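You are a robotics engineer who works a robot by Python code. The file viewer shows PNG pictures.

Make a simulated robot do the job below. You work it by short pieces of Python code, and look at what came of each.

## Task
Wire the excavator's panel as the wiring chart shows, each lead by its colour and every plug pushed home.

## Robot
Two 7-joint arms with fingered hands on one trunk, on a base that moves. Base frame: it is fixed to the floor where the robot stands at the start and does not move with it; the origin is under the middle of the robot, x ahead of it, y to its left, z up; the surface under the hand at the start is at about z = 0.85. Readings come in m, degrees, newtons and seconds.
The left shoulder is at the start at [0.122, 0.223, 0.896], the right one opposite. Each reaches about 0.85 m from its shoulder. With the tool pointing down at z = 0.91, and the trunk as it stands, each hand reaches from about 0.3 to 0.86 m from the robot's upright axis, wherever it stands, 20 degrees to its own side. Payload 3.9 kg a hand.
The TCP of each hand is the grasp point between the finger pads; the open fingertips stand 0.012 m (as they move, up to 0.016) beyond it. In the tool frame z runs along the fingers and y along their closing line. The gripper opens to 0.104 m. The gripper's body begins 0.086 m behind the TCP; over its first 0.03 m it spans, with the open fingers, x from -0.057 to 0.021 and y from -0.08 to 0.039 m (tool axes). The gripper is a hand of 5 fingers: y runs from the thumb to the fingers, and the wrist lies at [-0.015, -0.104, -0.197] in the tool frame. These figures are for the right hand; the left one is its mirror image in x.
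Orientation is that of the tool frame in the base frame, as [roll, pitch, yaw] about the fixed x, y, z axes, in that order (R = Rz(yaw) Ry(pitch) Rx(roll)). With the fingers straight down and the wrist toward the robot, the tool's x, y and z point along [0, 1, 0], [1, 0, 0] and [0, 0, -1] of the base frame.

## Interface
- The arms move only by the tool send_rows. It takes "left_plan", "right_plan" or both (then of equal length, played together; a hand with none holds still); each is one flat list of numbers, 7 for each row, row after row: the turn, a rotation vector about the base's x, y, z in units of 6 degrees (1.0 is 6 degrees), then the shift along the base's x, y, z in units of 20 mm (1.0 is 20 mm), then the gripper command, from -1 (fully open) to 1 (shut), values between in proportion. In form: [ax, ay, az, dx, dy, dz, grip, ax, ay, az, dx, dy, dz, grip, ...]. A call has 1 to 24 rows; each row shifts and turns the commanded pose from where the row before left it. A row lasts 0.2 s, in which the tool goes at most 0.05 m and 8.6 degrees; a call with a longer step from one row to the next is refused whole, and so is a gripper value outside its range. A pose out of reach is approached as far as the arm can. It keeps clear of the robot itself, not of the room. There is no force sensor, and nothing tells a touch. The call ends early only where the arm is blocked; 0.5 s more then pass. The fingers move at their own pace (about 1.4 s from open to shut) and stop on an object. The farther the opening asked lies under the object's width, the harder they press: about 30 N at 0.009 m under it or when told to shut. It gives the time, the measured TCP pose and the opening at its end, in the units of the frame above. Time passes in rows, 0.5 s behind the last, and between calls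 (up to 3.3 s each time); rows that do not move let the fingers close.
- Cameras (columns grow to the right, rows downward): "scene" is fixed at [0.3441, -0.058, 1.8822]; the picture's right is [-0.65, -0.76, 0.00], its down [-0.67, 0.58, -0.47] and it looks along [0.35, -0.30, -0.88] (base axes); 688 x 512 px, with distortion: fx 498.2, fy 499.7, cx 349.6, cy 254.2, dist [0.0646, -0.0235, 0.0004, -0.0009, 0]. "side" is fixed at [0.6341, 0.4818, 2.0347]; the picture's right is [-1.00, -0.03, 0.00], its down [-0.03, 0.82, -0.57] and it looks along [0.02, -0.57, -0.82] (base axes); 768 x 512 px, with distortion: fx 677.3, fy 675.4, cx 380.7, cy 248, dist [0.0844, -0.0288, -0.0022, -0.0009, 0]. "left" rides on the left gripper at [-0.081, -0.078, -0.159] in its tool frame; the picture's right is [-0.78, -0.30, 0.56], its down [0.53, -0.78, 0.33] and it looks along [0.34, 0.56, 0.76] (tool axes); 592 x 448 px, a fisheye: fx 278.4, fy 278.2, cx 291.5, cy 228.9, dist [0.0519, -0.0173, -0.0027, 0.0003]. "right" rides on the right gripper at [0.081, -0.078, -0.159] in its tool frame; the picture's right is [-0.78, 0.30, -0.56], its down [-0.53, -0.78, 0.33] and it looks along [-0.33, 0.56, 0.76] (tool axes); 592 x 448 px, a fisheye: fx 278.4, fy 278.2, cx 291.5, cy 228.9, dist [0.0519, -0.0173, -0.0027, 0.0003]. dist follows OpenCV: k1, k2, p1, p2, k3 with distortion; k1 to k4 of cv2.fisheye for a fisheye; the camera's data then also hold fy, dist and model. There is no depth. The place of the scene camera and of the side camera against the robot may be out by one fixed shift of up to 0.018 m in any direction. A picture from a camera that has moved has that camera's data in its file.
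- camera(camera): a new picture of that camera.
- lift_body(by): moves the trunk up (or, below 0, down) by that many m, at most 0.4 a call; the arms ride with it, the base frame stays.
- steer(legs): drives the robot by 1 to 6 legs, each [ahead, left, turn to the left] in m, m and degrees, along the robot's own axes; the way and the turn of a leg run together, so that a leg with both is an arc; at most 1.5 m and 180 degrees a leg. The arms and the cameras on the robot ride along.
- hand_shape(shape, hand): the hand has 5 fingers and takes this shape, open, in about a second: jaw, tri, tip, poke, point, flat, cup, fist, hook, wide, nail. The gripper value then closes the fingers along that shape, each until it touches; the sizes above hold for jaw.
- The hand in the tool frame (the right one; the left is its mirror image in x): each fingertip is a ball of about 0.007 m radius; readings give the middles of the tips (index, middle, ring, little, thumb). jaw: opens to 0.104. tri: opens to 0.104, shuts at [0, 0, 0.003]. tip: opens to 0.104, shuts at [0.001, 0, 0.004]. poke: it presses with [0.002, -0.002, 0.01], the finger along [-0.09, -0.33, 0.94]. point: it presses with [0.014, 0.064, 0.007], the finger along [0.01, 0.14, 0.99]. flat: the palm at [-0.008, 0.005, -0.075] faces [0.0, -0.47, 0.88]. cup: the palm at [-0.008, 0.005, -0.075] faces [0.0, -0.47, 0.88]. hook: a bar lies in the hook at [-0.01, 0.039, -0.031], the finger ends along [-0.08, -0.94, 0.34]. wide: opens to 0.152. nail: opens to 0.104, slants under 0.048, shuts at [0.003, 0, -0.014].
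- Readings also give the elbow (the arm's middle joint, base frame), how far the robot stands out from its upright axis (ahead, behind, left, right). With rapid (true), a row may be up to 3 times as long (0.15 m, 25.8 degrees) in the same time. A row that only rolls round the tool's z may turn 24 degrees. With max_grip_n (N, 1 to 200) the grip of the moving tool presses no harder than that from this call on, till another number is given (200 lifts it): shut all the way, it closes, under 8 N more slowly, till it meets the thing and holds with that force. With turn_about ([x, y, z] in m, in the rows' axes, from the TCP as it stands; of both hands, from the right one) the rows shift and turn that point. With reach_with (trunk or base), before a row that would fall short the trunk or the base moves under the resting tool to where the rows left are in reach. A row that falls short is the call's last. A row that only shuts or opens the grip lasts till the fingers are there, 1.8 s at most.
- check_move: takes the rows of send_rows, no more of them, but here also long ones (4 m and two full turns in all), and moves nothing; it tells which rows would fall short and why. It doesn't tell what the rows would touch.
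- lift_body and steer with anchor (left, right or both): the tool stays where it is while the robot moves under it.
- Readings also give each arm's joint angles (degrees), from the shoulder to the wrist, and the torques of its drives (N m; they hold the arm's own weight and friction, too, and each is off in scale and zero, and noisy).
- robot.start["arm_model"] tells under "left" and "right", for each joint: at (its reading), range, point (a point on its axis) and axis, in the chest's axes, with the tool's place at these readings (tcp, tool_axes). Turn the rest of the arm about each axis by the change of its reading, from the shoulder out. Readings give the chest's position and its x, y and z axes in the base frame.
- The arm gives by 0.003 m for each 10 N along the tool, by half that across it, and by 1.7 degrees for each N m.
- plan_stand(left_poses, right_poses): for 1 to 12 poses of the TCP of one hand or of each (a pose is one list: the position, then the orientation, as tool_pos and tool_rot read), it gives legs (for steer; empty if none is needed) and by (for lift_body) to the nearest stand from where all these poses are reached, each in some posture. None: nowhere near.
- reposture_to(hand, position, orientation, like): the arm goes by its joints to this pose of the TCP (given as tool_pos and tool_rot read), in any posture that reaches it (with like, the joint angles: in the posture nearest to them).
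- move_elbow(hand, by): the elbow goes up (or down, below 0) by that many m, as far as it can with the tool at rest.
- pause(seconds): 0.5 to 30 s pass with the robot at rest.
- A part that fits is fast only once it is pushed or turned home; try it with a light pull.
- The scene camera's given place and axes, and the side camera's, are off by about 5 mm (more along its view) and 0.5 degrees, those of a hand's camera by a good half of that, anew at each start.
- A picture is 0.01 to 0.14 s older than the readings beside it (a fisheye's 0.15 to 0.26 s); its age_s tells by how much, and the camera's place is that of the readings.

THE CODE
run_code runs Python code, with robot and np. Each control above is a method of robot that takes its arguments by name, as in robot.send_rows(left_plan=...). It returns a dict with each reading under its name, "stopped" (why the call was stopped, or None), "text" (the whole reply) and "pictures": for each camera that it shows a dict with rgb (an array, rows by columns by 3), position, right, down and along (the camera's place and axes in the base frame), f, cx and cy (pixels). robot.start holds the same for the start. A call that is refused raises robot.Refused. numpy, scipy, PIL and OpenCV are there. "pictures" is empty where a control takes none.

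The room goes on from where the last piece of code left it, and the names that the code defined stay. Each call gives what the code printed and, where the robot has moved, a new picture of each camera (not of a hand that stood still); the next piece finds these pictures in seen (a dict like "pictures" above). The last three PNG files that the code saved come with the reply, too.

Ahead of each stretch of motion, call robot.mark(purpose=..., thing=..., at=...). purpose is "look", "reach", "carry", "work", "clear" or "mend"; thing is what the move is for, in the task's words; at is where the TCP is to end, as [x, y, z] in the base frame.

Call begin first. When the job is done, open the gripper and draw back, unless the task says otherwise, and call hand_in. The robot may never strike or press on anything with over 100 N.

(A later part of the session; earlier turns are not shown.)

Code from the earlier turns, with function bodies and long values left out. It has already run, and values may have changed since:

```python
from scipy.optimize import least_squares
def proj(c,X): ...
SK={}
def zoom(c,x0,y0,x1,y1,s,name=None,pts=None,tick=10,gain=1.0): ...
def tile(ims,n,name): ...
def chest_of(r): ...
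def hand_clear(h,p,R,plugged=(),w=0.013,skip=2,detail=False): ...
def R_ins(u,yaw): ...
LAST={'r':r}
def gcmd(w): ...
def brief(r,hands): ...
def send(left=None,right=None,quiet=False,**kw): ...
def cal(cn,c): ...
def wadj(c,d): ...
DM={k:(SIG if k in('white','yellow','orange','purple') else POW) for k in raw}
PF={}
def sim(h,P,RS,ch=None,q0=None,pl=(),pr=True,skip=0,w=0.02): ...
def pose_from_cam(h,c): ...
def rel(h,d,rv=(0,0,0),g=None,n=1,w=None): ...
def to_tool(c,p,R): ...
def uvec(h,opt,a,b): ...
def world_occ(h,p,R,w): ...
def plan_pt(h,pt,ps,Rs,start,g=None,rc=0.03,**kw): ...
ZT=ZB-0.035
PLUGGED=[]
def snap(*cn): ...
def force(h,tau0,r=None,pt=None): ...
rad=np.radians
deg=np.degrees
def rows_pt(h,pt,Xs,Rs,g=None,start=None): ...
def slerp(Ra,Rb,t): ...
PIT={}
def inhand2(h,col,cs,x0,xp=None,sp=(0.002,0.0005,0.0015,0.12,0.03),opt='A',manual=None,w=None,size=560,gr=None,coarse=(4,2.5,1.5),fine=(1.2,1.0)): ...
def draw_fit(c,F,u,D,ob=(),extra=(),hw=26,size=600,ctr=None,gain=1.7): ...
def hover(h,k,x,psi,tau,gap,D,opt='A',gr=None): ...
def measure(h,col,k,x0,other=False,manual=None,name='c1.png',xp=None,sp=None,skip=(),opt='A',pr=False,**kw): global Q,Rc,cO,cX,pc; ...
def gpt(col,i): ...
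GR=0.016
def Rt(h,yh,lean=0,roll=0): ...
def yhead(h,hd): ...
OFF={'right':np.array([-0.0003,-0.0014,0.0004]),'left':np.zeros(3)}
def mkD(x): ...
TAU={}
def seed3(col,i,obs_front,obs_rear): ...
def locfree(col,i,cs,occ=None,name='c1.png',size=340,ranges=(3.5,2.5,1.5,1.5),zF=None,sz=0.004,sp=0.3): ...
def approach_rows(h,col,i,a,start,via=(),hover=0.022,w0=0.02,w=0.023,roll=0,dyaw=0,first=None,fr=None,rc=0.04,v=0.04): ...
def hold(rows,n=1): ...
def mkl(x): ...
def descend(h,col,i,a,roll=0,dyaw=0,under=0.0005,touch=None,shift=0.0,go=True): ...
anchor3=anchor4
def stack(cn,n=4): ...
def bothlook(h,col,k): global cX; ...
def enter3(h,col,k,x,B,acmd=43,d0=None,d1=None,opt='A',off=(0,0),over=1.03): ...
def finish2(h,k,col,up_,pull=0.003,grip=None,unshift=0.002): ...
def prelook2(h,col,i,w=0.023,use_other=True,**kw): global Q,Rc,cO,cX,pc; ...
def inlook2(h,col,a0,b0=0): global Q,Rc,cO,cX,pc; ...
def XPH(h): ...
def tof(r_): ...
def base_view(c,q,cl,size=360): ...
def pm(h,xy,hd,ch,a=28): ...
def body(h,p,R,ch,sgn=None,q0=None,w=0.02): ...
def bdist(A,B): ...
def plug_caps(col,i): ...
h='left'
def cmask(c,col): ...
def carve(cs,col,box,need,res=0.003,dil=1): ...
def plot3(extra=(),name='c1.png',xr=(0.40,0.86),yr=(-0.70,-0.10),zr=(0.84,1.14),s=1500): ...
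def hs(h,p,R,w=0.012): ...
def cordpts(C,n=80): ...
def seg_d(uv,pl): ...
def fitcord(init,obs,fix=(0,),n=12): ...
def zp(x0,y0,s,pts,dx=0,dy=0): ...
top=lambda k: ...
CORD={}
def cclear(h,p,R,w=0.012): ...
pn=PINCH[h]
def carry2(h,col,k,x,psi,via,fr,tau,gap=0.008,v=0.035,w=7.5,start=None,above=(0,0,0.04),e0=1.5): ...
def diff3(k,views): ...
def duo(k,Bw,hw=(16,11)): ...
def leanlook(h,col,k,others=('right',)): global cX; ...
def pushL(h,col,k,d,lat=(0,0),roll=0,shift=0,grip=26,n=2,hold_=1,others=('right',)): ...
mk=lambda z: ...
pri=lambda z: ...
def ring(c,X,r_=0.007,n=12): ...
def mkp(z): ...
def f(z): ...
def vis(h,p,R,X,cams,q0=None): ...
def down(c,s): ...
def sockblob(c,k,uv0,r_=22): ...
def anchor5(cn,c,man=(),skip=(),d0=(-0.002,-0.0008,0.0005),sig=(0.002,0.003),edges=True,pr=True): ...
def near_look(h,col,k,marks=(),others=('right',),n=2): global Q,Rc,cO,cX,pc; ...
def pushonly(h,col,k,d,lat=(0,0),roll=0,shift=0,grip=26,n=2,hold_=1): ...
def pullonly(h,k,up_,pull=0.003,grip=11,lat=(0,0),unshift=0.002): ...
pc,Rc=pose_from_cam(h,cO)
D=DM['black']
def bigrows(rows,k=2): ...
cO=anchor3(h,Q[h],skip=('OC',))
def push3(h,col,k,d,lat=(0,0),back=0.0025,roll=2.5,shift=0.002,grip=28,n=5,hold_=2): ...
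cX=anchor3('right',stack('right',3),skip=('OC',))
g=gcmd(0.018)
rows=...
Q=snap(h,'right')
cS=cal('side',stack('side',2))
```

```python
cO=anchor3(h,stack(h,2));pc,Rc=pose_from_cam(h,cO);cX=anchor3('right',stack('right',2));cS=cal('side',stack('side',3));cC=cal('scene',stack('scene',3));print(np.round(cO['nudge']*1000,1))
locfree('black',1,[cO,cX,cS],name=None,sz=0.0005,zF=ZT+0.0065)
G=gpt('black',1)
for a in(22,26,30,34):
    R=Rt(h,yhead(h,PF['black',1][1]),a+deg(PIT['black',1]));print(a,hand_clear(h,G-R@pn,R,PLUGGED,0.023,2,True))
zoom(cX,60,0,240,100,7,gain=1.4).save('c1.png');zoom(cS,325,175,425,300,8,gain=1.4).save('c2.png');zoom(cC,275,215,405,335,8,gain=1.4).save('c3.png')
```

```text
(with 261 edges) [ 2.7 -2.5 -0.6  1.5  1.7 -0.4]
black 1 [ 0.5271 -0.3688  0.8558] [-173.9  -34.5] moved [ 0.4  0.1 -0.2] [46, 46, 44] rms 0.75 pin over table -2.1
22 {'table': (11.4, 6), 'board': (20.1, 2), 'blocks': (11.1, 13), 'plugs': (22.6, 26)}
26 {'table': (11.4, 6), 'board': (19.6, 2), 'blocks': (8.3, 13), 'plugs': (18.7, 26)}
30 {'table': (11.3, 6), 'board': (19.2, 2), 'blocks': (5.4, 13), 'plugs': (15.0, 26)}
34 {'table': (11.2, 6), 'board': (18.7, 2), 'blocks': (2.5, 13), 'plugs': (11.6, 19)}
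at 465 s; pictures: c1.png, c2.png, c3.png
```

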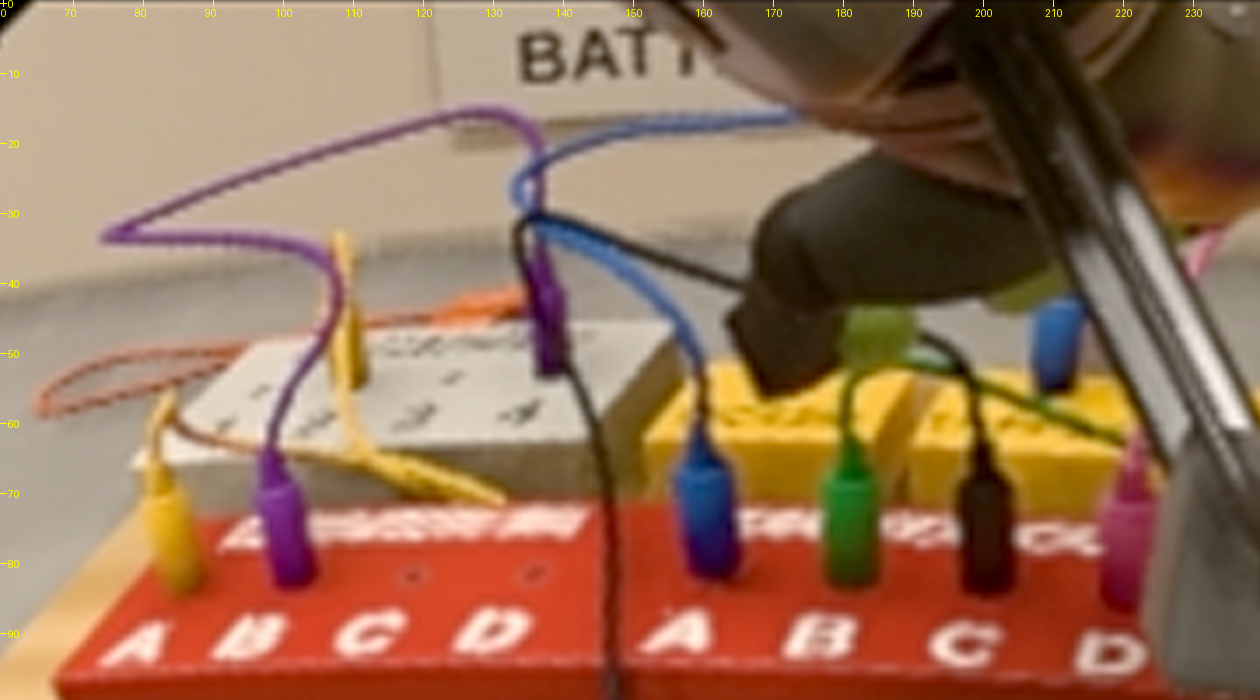

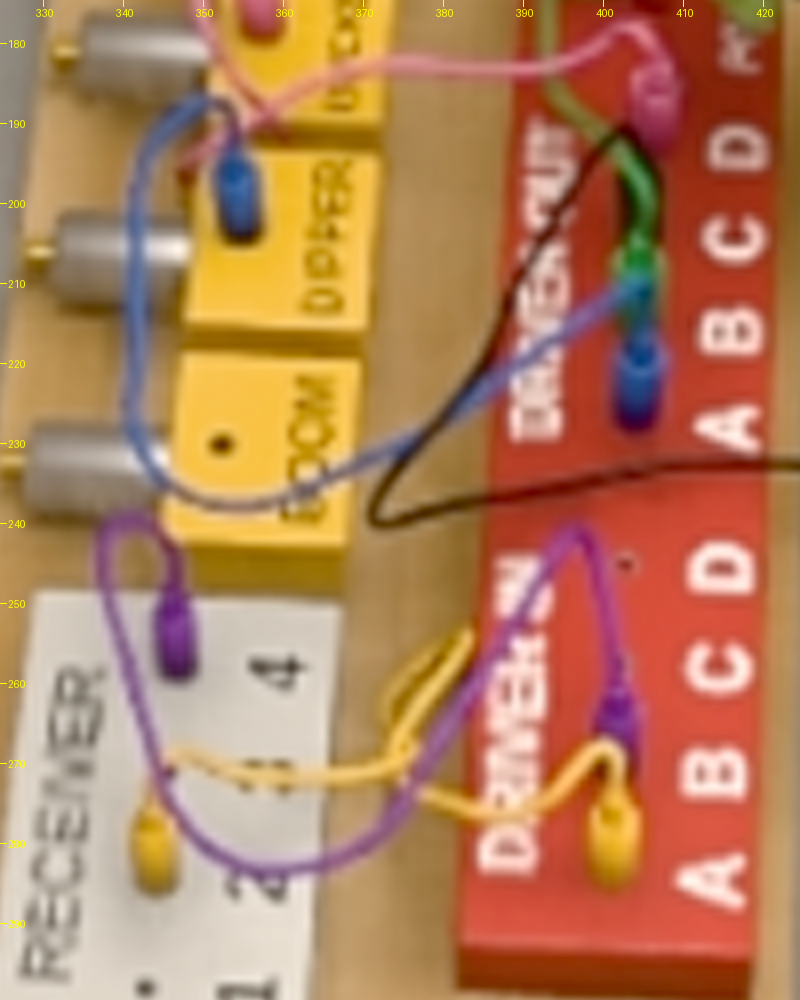

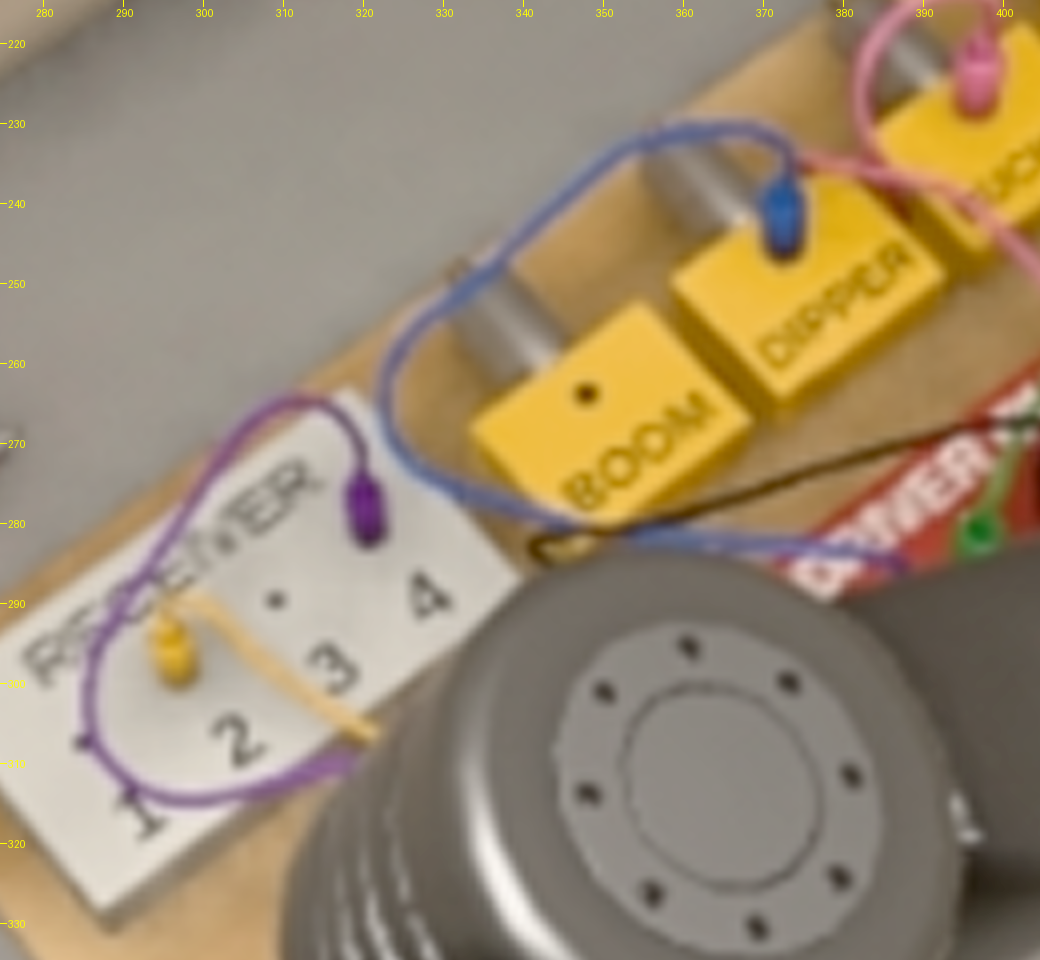

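```python
zR=lambda p:zp(60,0,7,p);zS=lambda p:zp(325,175,8,p);zC=lambda p:zp(275,215,8,p)
CORD['blue']=fitcord([top('OA'),(0.62,-0.36,0.95),(0.66,-0.32,0.96),(0.71,-0.285,0.96),(0.745,-0.32,0.96),(0.74,-0.39,0.96),(0.725,-0.43,0.945),top('DIP')],[
 (cX,zR([(702,400),(690,340),(650,280),(590,245),(535,220),(517,188),(560,152),(640,127),(720,120),(795,115)])),
 (cS,zS([(630,290),(560,335),(480,395),(380,450),(300,490),(230,506),(165,485),(135,420),(137,300),(140,180),(170,120),(205,103),(232,125)])),
 (cC,zC([(900,565),(800,550),(650,535),(520,510),(420,470),(385,400),(410,330),(500,260),(630,150),(720,130),(785,150)]))],fix=(0,-1),n=14)
CORD['purple']=fitcord([top('IB'),(0.62,-0.27,0.95),(0.635,-0.26,0.985),(0.66,-0.21,0.965),(0.71,-0.18,0.955),(0.745,-0.24,0.96),(0.745,-0.28,0.96),top('R4')],[
 (cX,zR([(272,440),(285,390),(325,325),(335,275),(290,245),(200,237),(110,237),(220,188),(330,150),(420,122),(485,112),(530,140),(537,200)])),
 (cS,zS([(615,660),(600,590),(578,530),(540,570),(480,675),(420,775),(370,845),(270,872),(190,835),(145,740),(110,610),(105,545),(135,520),(170,555)])),
 (cC,zC([(350,765),(280,788),(190,802),(120,775),(90,700),(110,620),(170,530),(240,430),(300,400),(345,420),(362,465)]))],fix=(0,-1),n=14)
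CORD['black']=fitcord([top('OC'),(0.62,-0.42,0.95),(0.65,-0.36,0.96),(0.675,-0.31,0.95),(0.65,-0.33,0.915),(0.60,-0.35,0.895),(0.555,-0.365,0.875)],[
 (cX,zR([(980,420),(965,360),(925,335),(740,288),(640,250),(540,217),(520,235),(540,300),(570,370),(600,440),(612,540),(615,650)])),
 (cS,zS([(655,190),(625,130),(590,170),(520,280),(470,385),(410,455),(375,515),(440,508),(550,485),(680,465),(790,463)])),
 (cC,zC([(1020,420),(900,450),(760,490),(620,527),(535,543)]))],fix=(0,),n=13)
CORD['yellow']=cordpts(np.array([top('R2'),(0.728,-0.226,0.94),(0.71,-0.228,0.935),(0.685,-0.245,0.905),(0.665,-0.29,0.895),(0.675,-0.275,0.885),(0.665,-0.24,0.90),(0.64,-0.225,0.915),(0.62,-0.226,0.935),top('IA')]))
for psi in(-25,-35,-45,-55,-65,-75,-85,-95,-105):
    R=R_ins(uvec(h,'A',rad(43),0),psi);p=SK['BOOM']+[0,0,0.013]-R@pn;b=body(h,p,R,chest_of(LAST['r']));print(psi,'m %.0f'%b[1],hand_clear(h,p,R,PLUGGED,0.012,2,True),cclear(h,p,R))
R=R_ins(uvec(h,'A',rad(43),0),-45);p=SK['BOOM']+[0,0,0.013]-R@pn
plot3([(hs(h,p,R),(200,200,200))],xr=(0.50,0.80),yr=(-0.55,-0.15),zr=(0.84,1.10),s=2000)
```

```text
len 0.342 [0.2, 0.1, 0.3]
len 0.336 [0.3, 0.2, 0.2]
len 0.313 [0.1, 0.5, 0.1]
-25 m 29 {'blocks': (9.2, 6), 'plugs': (7.6, 5)} {'green': 17, 'blue': -7, 'pink': 14, 'purple': 60, 'black': 7, 'yellow': 52}
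-35 m 31 {'blocks': (9.2, 6), 'plugs': (8.5, 5)} {'green': 19, 'blue': -5, 'pink': 30, 'purple': 58, 'black': 5, 'yellow': 49}
-45 m 35 {'blocks': (9.2, 6), 'plugs': (8.7, 4)} {'green': 25, 'blue': -4, 'pink': 34, 'purple': 52, 'black': -1, 'yellow': 46}
-55 m 39 {'blocks': (9.2, 6), 'plugs': (6.9, 3)} {'green': 34, 'blue': -9, 'pink': 33, 'purple': 41, 'black': -5, 'yellow': 46}
-65 m 46 {'blocks': (9.2, 6), 'plugs': (4.7, 3)} {'green': 45, 'blue': -11, 'pink': 33, 'purple': 27, 'black': -9, 'yellow': 42}
-75 m 49 {'blocks': (9.2, 6), 'plugs': (7.8, 3)} {'green': 53, 'blue': -10, 'pink': 36, 'purple': 14, 'black': -13, 'yellow': 40}
-85 m 47 {'blocks': (9.2, 6), 'plugs': (14.6, 3)} {'green': 52, 'blue': -14, 'pink': 41, 'purple': 4, 'black': -16, 'yellow': 40}
-95 m 46 {'blocks': (9.2, 6), 'plugs': (23.1, 3)} {'green': 52, 'blue': -16, 'pink': 48, 'purple': 0, 'black': -17, 'yellow': 38}
-105 m 45 {'blocks': (9.2, 6), 'plugs': (16.4, 32)} {'green': 53, 'blue': -13, 'pink': 57, 'purple': 2, 'black': -14, 'yellow': 12}
at 465 s; pictures: c1.png
```

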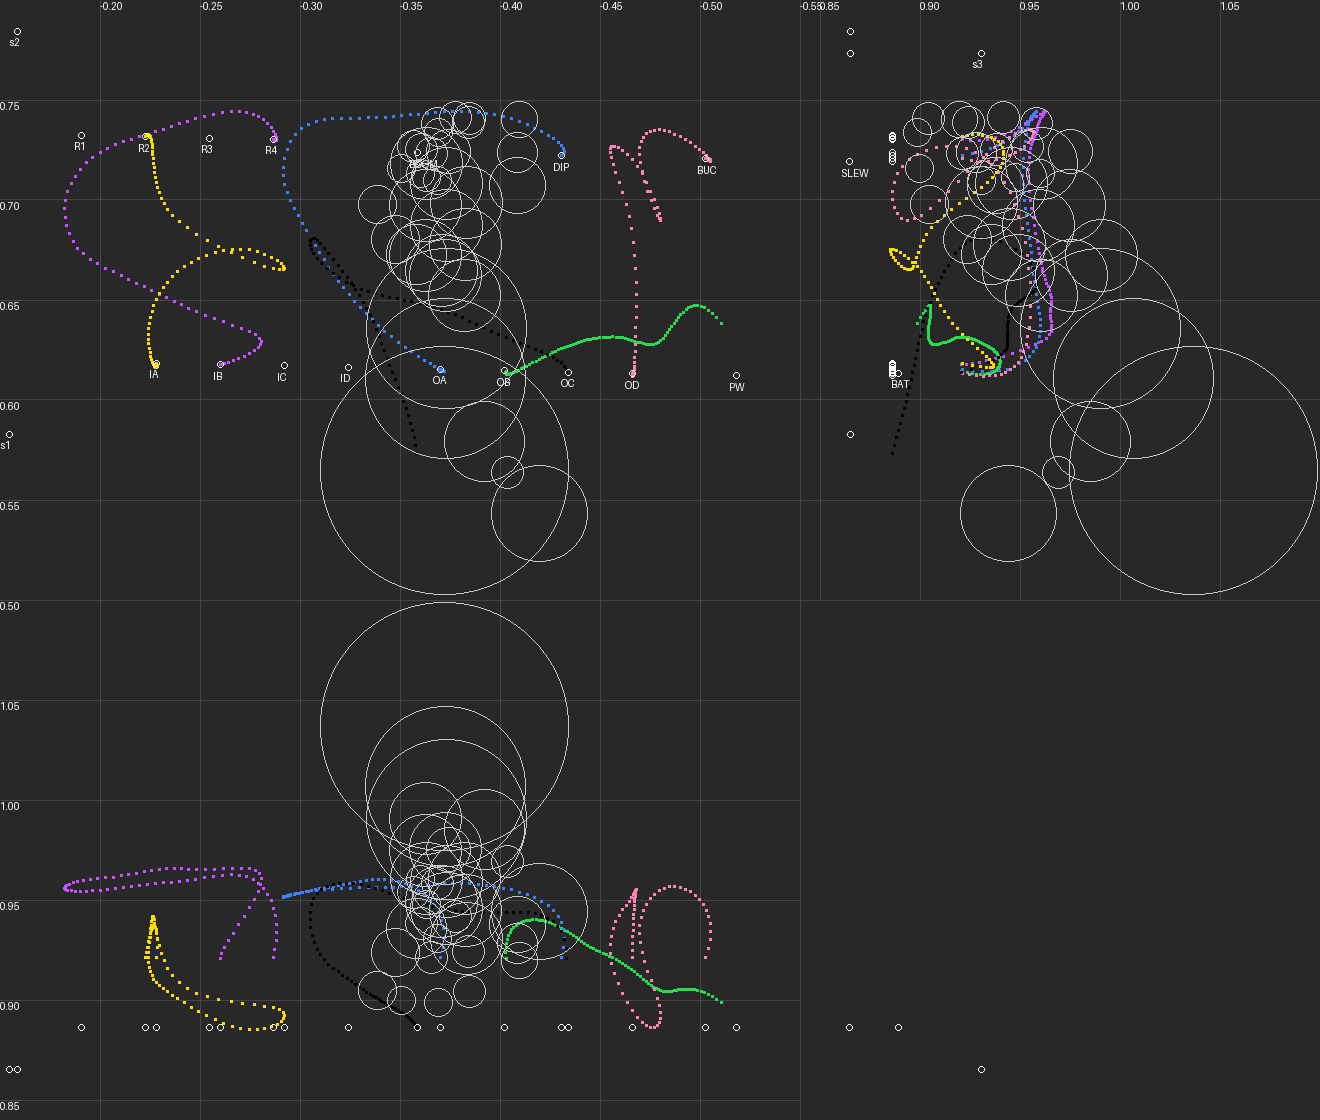

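```python
PIT['black',1]=rad(-32);PF['black',1]=(np.array([0.5268,-0.3688,0.8572]),rad(-173.3));X=pc+Rc@pn
rows,P,RS=approach_rows(h,'black',1,27,(pc,Rc),via=[],hover=0.02,w0=0.018,rc=0.025);print([min(cclear(h,p,R,0.02).values()) for p,R in zip(P,RS)])
robot.mark(purpose='reach',thing='second black plug',at=list(map(float,P[-1])))
send(left=hold(rows),max_grip_n=20)
Q=snap('left','right');cO=anchor3(h,Q[h]);cX=anchor3('right',stack('right',2));pc,Rc=pose_from_cam(h,cO);print(len(cO['obs']),np.round(cO['nudge']*1000,1))
ims=locfree('black',1,[cO,cX],occ=world_occ(h,pc,Rc,0.023),size=420,name=None,sz=0.001,zF=0.857,sp=0.1);tp=pc+(np.array(LAST['r']['left_fingertips'])+OFF[h])@Rc.T;m=np.round(proj(cX,gpt('black',1)+[0,0,0.01])[0]).astype(int)
tile(ims+[zoom(cX,m[0]-28,m[1]-24,m[0]+28,m[1]+24,9,pts=ring(cX,tp[0])+ring(cX,tp[4]),gain=1.4)],3,'c1.png')
```

```text
left 10 rows; joint margin [19 24 30 36 39 40 39 39 39 39] 
 arm [189 186 183 180 176 173 164 156 140 135] 
 hand [42 40 39 40 43 48 45 39 23 20] 
 q end [  77.   40. -108.  101.   40.  -40.   48.]
at grasp {'table': (12.1, 6), 'board': (19.2, 2), 'blocks': (6.3, 13), 'plugs': (15.6, 26)}
[25, 28, 35, 39, 43, 41, 35, 27, 20, 19]
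t 466.9 stopped: None chest [0.1117, -0.082, 1.2592] base [0.1312, -0.1003, -45.7]
left [0.5408, -0.3661, 0.8721] [-179.8, -5.0, 6.7] open 0.0225 
   q [78.9, 39.6, -110.2, 102.4, 40.1, -39.7, 50.5] elbow [0.6178, -0.0015, 1.1989] 
   tips [-0.0032, 0.0177, -0.013] [-0.0017, -0.0196, -0.0156] tau [14.51, 1.91, 6.12, 1.79, -0.24, 0.38, 0.11]
(with 74 edges) (with 236 edges) 9 [-1.3 -1.1  5.   1.3 -5.1  4.6]
black 1 [ 0.5266 -0.3691  0.8566] [-170.6  -35.8] moved [-0.2 -0.3 -0.6] [40, 45] rms 0.71 pin over table -1.5
at 467 s; pictures: scene, left, side, c1.png
```

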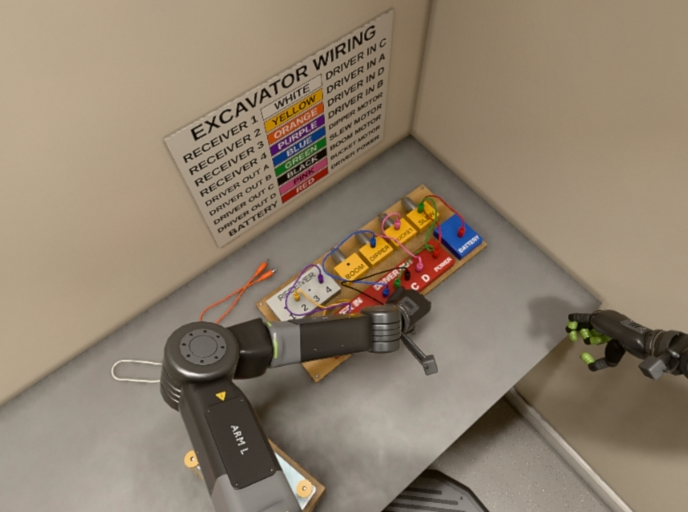

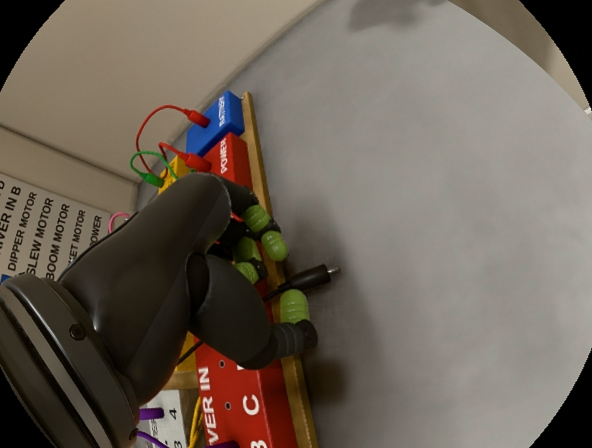

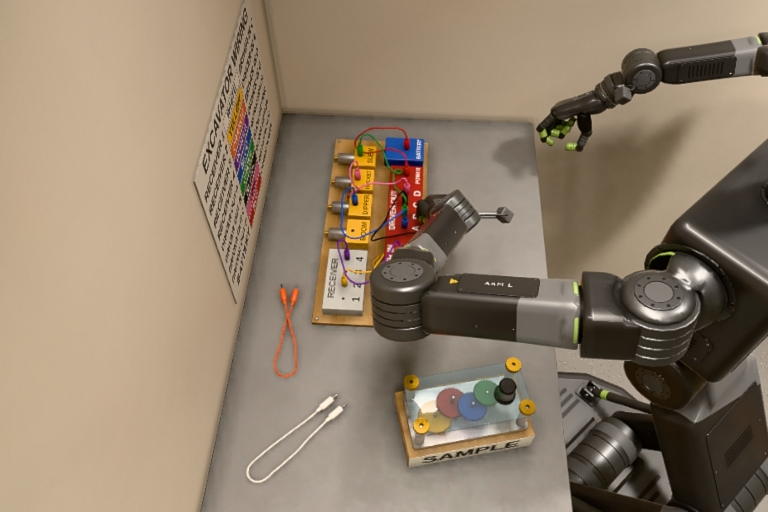

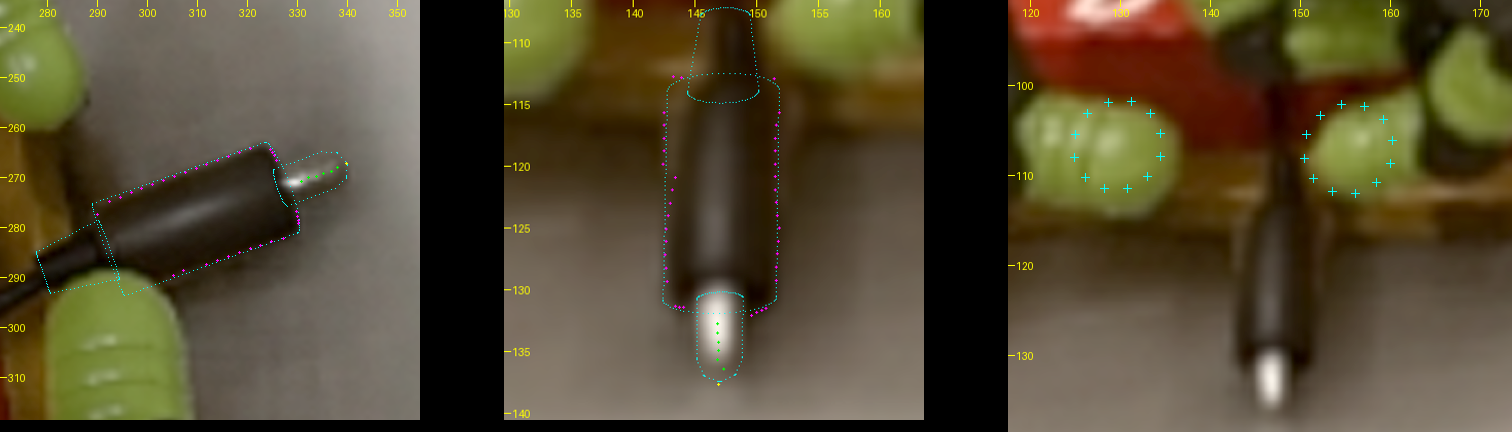

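```python
def tipfix(h,c,obs,sig=0.003):
    """shift the hand's estimated place so that its fingertips fall where another camera sees them"""
    global pc,cO
    tp=pc+(np.array(LAST['r'][h+'_fingertips'])+OFF[h])@Rc.T
    s=least_squares(lambda d:np.r_[np.concatenate([(proj(c,tp[j]+d)[0]-uv)/0.5 for j,uv in obs.items()]),d/sig],np.zeros(3),x_scale=0.001);print('hand shifted',np.round(s.x*1000,1),np.round(s.fun,1))
    pc=pc+s.x;cO=wadj(cO,np.r_[s.x,0,0,0])
tipfix(h,cX,{0:(156.3,107.8),4:(130.6,108.0)})
ims=locfree('black',1,[cO,cX],occ=world_occ(h,pc,Rc,0.023),size=420,name=None,sz=0.001,zF=0.857,sp=0.1)
descend(h,'black',1,29,go=False)
G0=gpt('black',1);GR0=GR;GR=0.0172
try: descend(h,'black',1,29,under=0.0002)
finally: GR=GR0
Q=snap('left','right');c0=cal(h,Q[h]);p0,R0=pose_from_cam(h,c0);cO=anchor3(h,Q[h]);pc,Rc=pose_from_cam(h,cO);cT=to_tool(c0,p0,R0);cX=anchor3('right',Q['right'])
xp=np.r_[-0.003,-0.0027,-0.0135,rad(29),0]
x,F,u,OB=inhand2(h,'black',[cT],xp,xp,(0.002,0.0004,0.001,0.06,0.08))
tile([draw_fit(cT,F,u,D,OB[0],hw=28,ctr=F-u*0.005,gain=1.8,size=480),draw_fit(to_tool(cX,pc,Rc),F,u,D,hw=28,ctr=F-u*0.005,size=480)],2,'c1.png')
```

```text
hand shifted [-0.5 -1.2 -1.3] [-0.1  0.6  0.  -0.7 -0.2 -0.4 -0.4]
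black 1 [ 0.5254 -0.3696  0.857 ] [-169.9  -37.2] moved [-1.1 -0.5  0.4] [39, 45] rms 0.69 pin over table -1.2
{'blocks': (24.6, 14), 'plugs': (23.9, 16)}
{'table': (21.9, 6), 'board': (24.7, 2), 'blocks': (17.4, 13), 'plugs': (21.9, 16)}
{'table': (15.1, 6), 'board': (20.8, 2), 'blocks': (11.4, 13), 'plugs': (21.2, 16)}
{'table': (12.7, 6), 'board': (19.6, 2), 'blocks': (9.4, 13), 'plugs': (21.2, 26)}
closed: opening 0.0103 tips [-0.0035, 0.0118, -0.0142] [-0.0028, -0.0146, -0.016]
(with 237 edges) pinch [ -2.33  -2.64 -17.21] a,b [27.3 -1.3] tip [-25.42  -3.21  -5.28] [34] rms 0.84
at 470 s; pictures: scene, left, side, c1.png
```

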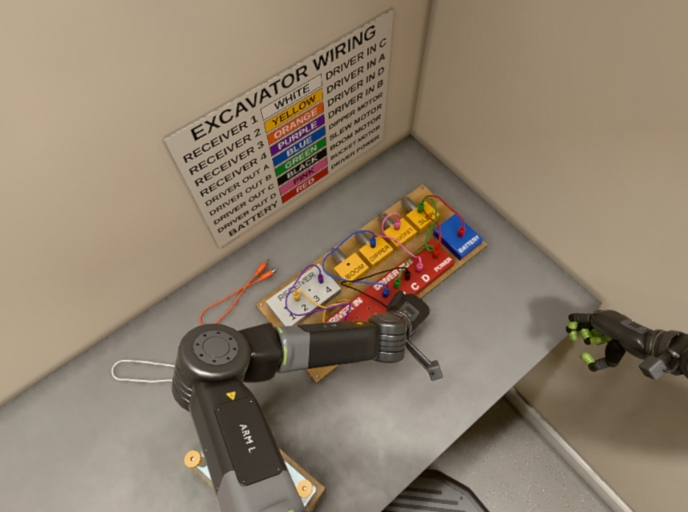

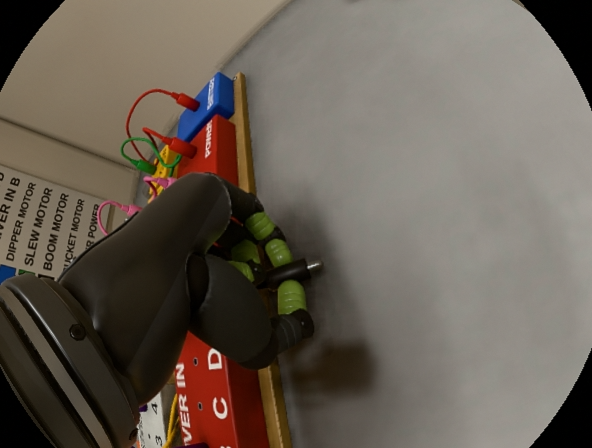

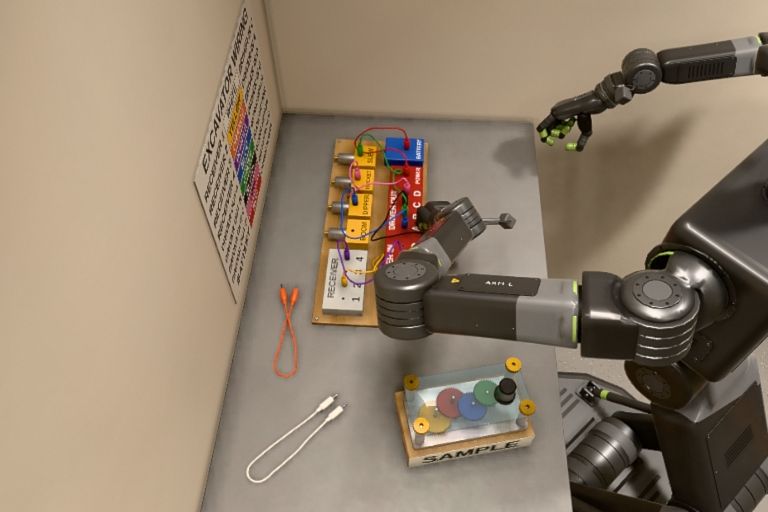

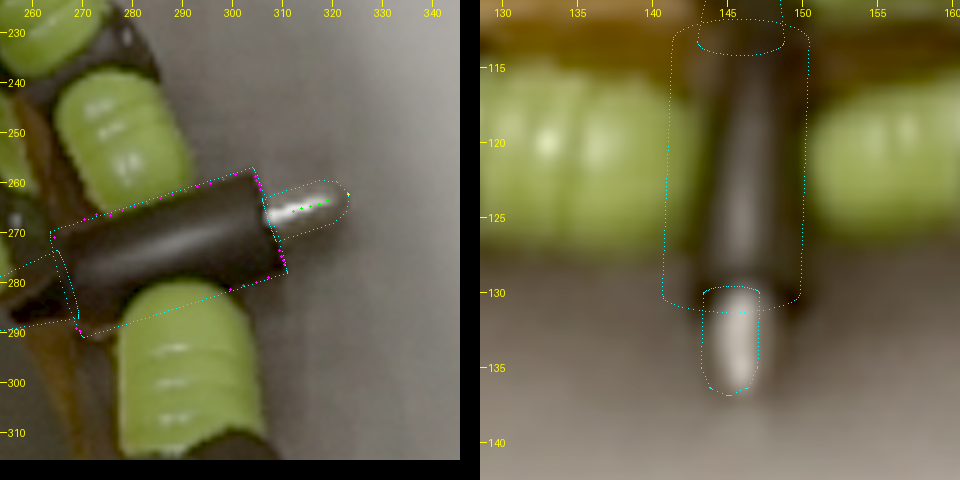

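```python
XH=x.copy();ph,Rh=hover(h,'BOOM',x,-85,15,0.009,D);T=pc+Rc@pn
r1,P1,R1=rows_pt(h,pn,[T+[-z_*0.2,0,z_] for z_ in(0.005,0.013,0.025)],[Rc]*3,start=(pc,Rc),g=1)
r2,P2,R2=plan_pt(h,pn,[(0.54,-0.355,0.98),(0.60,-0.35,1.07),(0.69,-0.357,1.07),(0.715,-0.36,1.005)],[slerp(Rc,Rh,f) for f in(0.4,0.9,1,1)],(P1[-1],Rc),g=1,v=0.032,e0=1,e1=2.5,rc=0.05)
q=sim(h,list(P1)+list(P2),list(R1)+list(R2),pl=PLUGGED,w=0.012);print([cclear(h,p,R)['blue'] for p,R in zip(P2,R2)])
robot.mark(purpose='carry',thing='second black plug to the boom motor',at=list(map(float,P2[-1])))
send(left=r1,quiet=True);r=send(left=r2,max_grip_n=9)
XPL=np.array([-0.002,-0.0024,-0.014])
x,F,u=measure(h,'black','BOOM',x,xp=np.r_[XPL,x[3:]],sp=(0.0012,0.0004,0.0012,0.15,0.05),name='c1.png')
cX=anchor3('right',stack('right',2));cS=cal('side',stack('side',2));cC=cal('scene',stack('scene',2))
tile([zoom(cS,315,160,425,270,6,gain=1.3),zoom(cC,300,200,410,310,6,gain=1.3)],2,'c3.png');zoom(cX,80,0,260,100,6,gain=1.3).save('c2.png')
```

```text
left 16 rows; joint margin [36 36 36 36 33 30 27 26 25 26 29 33 33 33 33 33] 
 arm [131 136 143 151 168 180 186 193 198 200 202 202 200 195 190 188] 
 hand [ 12  20  31  39  56  72  83  98 115 130 140 144 137 110  93  87] 
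 q end [  92.   43. -114.   99.   21.  -55.   37.]
[33, 48, 66, 69, 76, 86, 96, 101, 102, 92, 70, 52, 46]
t 474.3 stopped: None chest [0.1124, -0.081, 1.2617] base [0.1312, -0.1003, -45.7]
left [0.7312, -0.359, 0.9948] [178.1, -47.4, 6.7] open 0.0084 
   q [91.7, 42.8, -114.9, 99.1, 20.3, -54.4, 38.1] elbow [0.627, 0.0098, 1.2615] 
   tips [-0.004, 0.0095, -0.0136] [-0.003, -0.0136, -0.0151] tau [15.66, 1.0, 6.69, 0.45, -0.78, -0.11, 0.2]
9 marks; nudge [-2.  -1.1  4.3  1.5  0.1  0.1] sd [0.4 0.3 0.3]
pinch [ -1.14  -2.57 -15.33] a,b [27.3  1.8] tip [-24.22  -1.74  -3.39] [36] rms 0.71
tip-socket mm [-14.82  -2.34  97.48] axis [-0.256 -0.076 -0.964]
at 474 s; pictures: scene, left, side, c1.png, c3.png, c2.png
```

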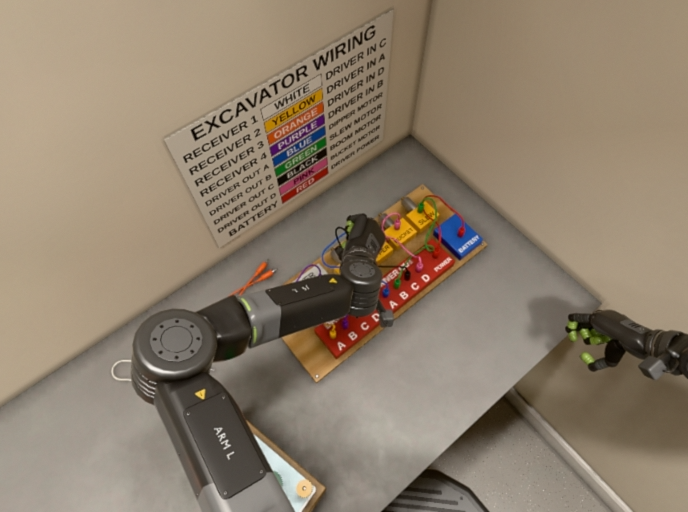

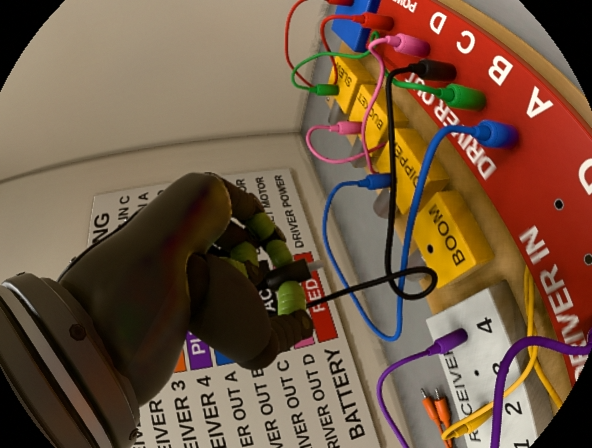

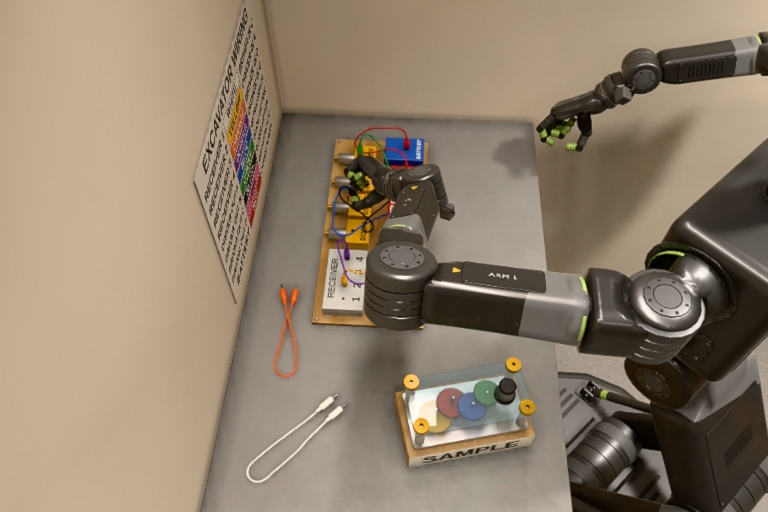

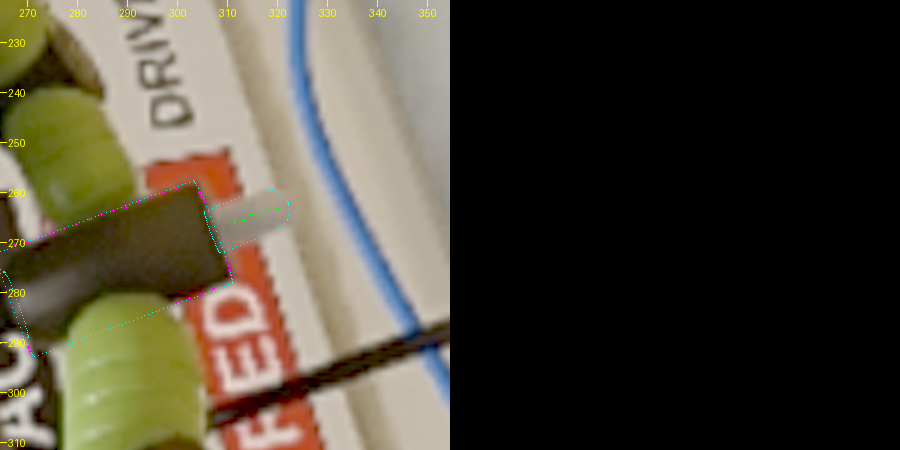

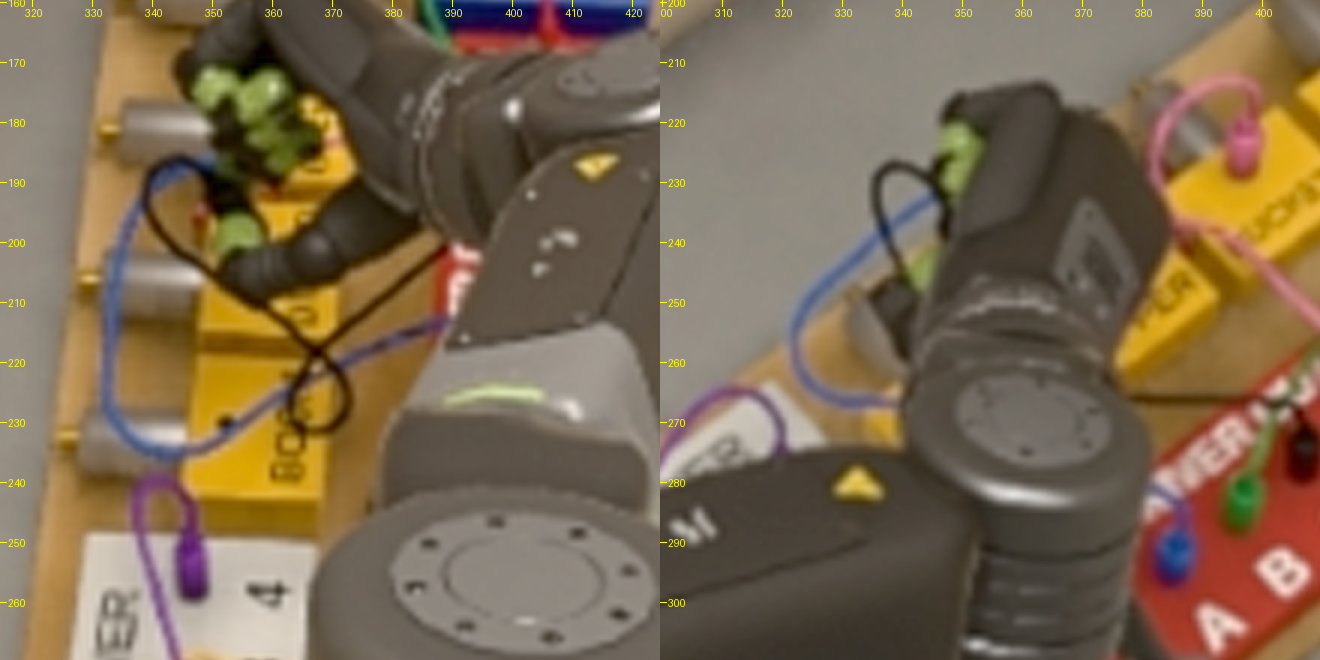

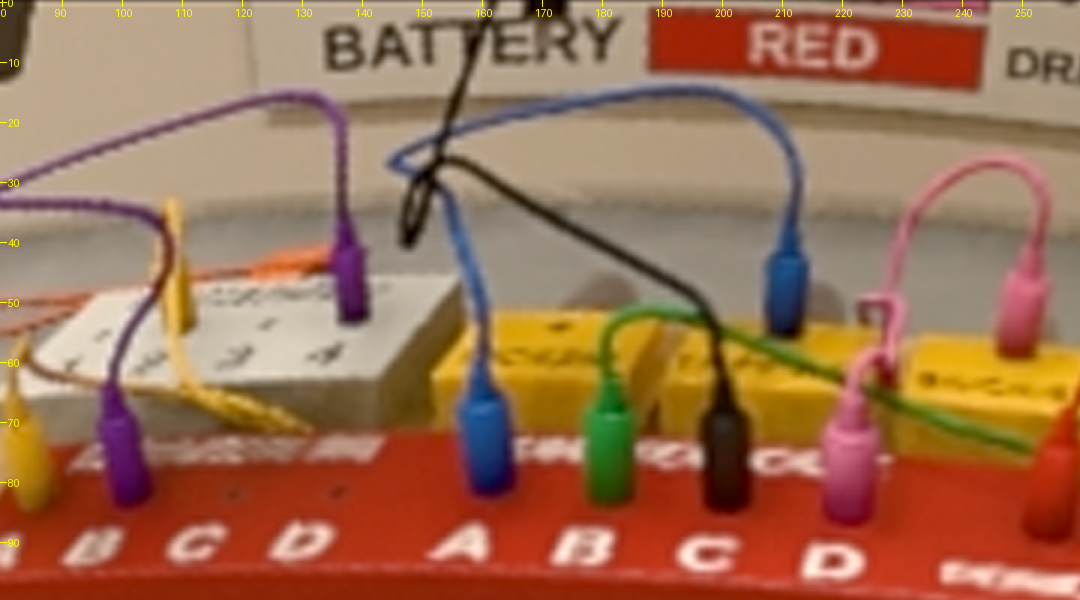

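```python
print(PLUGGED); brief(LAST['r'],['left'])
h='left';D=DM['black']
x,F,u=measure(h,'black','BOOM',x,xp=np.r_[XPL,x[3:]],sp=(0.0012,0.0004,0.0012,0.15,0.05),name=None)
cX=anchor3('right',stack('right',2));cS=cal('side',stack('side',2))
CORD['blue']=fitcord([top('OA'),(0.62,-0.365,0.95),(0.68,-0.335,0.955),(0.735,-0.30,0.955),(0.765,-0.34,0.955),(0.755,-0.40,0.955),(0.725,-0.43,0.945),top('DIP')],[
 (cX,zp(80,0,6,[(485,340),(470,270),(445,200),(420,175),(395,160),(450,130),(560,105),(690,90),(760,115),(795,180)])),
 (cS,zp(315,160,6,[(440,325),(370,345),(290,380),(220,435),(165,452),(115,425),(108,330),(125,215),(180,172)])),
 (cO,[(455,128),(437,140),(420,185),(405,250),(401,300),(396,335),(380,333),(345,290),(326,240),(328,205),(345,185)])],fix=(0,-1),n=14)
print(np.round(CORD['blue'][::6],3))
ph,Rh=hover(h,'BOOM',x,-85,15,0.008,D);Hh=ph+Rh@pn
rows,P,RS=plan_pt(h,pn,[Hh+[-0.008,-0.017,0.05],Hh+[-0.004,-0.015,0.018],Hh],[Rh]*3,(pc,Rc),g=1,v=0.022,e0=1,e1=2.5,rc=0.02)
sim(h,P,RS,pl=PLUGGED,w=0.012);print([cclear(h,p,R)['blue'] for p,R in zip(P,RS)])
```

```text
['IA', 'R2', 'BAT', 'PW', 'OB', 'SLEW', 'IB', 'R4', 'OA', 'DIP', 'OD', 'BUC', 'OC']
t 474.3 stopped: None chest [0.1124, -0.081, 1.2617] base [0.1312, -0.1003, -45.7]
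left [0.7312, -0.359, 0.9948] [178.1, -47.4, 6.7] open 0.0084 
   q [91.7, 42.8, -114.9, 99.1, 20.3, -54.4, 38.1] elbow [0.627, 0.0098, 1.2615] 
   tips [-0.004, 0.0095, -0.0136] [-0.003, -0.0136, -0.0151] tau [15.66, 1.0, 6.69, 0.45, -0.78, -0.11, 0.2]
9 marks; nudge [-2.  -1.1  4.3  1.5  0.1  0. ] sd [0.4 0.3 0.3]
pinch [ -1.08  -2.47 -15.16] a,b [27.8  2. ] tip [-24.06  -1.58  -3.03] [34] rms 0.60
tip-socket mm [-14.43  -2.47  97.36] axis [-0.247 -0.078 -0.966]
len 0.344 [0.3, 0.3, 0.1]
[[ 0.615 -0.37   0.921]
 [ 0.62  -0.369  0.948]
 [ 0.64  -0.356  0.955]
 [ 0.665 -0.346  0.952]
 [ 0.689 -0.339  0.946]
 [ 0.71  -0.324  0.941]
 [ 0.729 -0.306  0.941]
 [ 0.753 -0.313  0.941]
 [ 0.76  -0.337  0.945]
 [ 0.763 -0.361  0.954]
 [ 0.762 -0.386  0.955]
 [ 0.75  -0.408  0.955]
 [ 0.734 -0.426  0.947]
 [ 0.723 -0.432  0.926]]
left 7 rows; joint margin [33 34 35 35 34 34 34] 
 arm [187 182 175 164 153 146 144] 
 hand [79 60 42 26 20 16 16] 
 q end [  80.   39. -113.   87.   14.  -49.   39.]
[50, 35, 20, 11, -2, -8, -9]
at 474 s; pictures: none, as the robot has not moved
```

```python
robot.mark(purpose='carry',thing='second black plug to the boom motor',at=list(map(float,P[-1])))
TAU[h]=np.array(LAST['r'][h+'_joint torques']);r=send(left=hold(rows));print(force(h,TAU[h])[0])
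x,F,u=measure(h,'black','BOOM',x,xp=np.r_[XPL,x[3:]],sp=(0.0012,0.0004,0.0012,0.15,0.05),name=None);cX=anchor3('right',stack('right',3),skip=('BOOM',));B=F+u*(D['Lp']-D['rp']);Bw=pc+Rc@B
print(np.round((Bw-SK['BOOM'])*1000,1));tile(duo('BOOM',Bw,(20,12))+[zoom(cO,270,210,390,335,4,gain=1.8)],3,'c1.png')
```

```text
t 476.0 stopped: None chest [0.1138, -0.0822, 1.2587] base [0.1312, -0.1003, -45.7]
left [0.7452, -0.3576, 0.9044] [-177.3, -46.9, 2.9] open 0.0084 
   q [82.2, 38.3, -116.4, 87.6, 14.1, -48.3, 41.5] elbow [0.6187, -0.0107, 1.2132] 
   tips [-0.004, 0.0095, -0.0136] [-0.0019, -0.0138, -0.0151] tau [16.28, 1.62, 6.08, 0.71, -0.68, -0.19, 0.19]
[ 1.1 -2.1 -1.2]
(with 86 edges) 0 marks; nudge [0.1 2.6 0.2 2.3 0.  1.2] sd [0.2 0.3 0.3]
pinch [ -1.54  -2.28 -14.49] a,b [23.2  0.2] tip [-25.44  -2.19  -4.25] [37] rms 0.46
tip-socket mm [-0.4   5.1   3.36] axis [-0.342  0.    -0.94 ]
(with 270 edges) [0.5 5.1 5.9]
[319.2 263.2] [325.1 253.5]
[170.3  51.1] [173.  54.]
at 476 s; pictures: scene, left, side, c1.png
```

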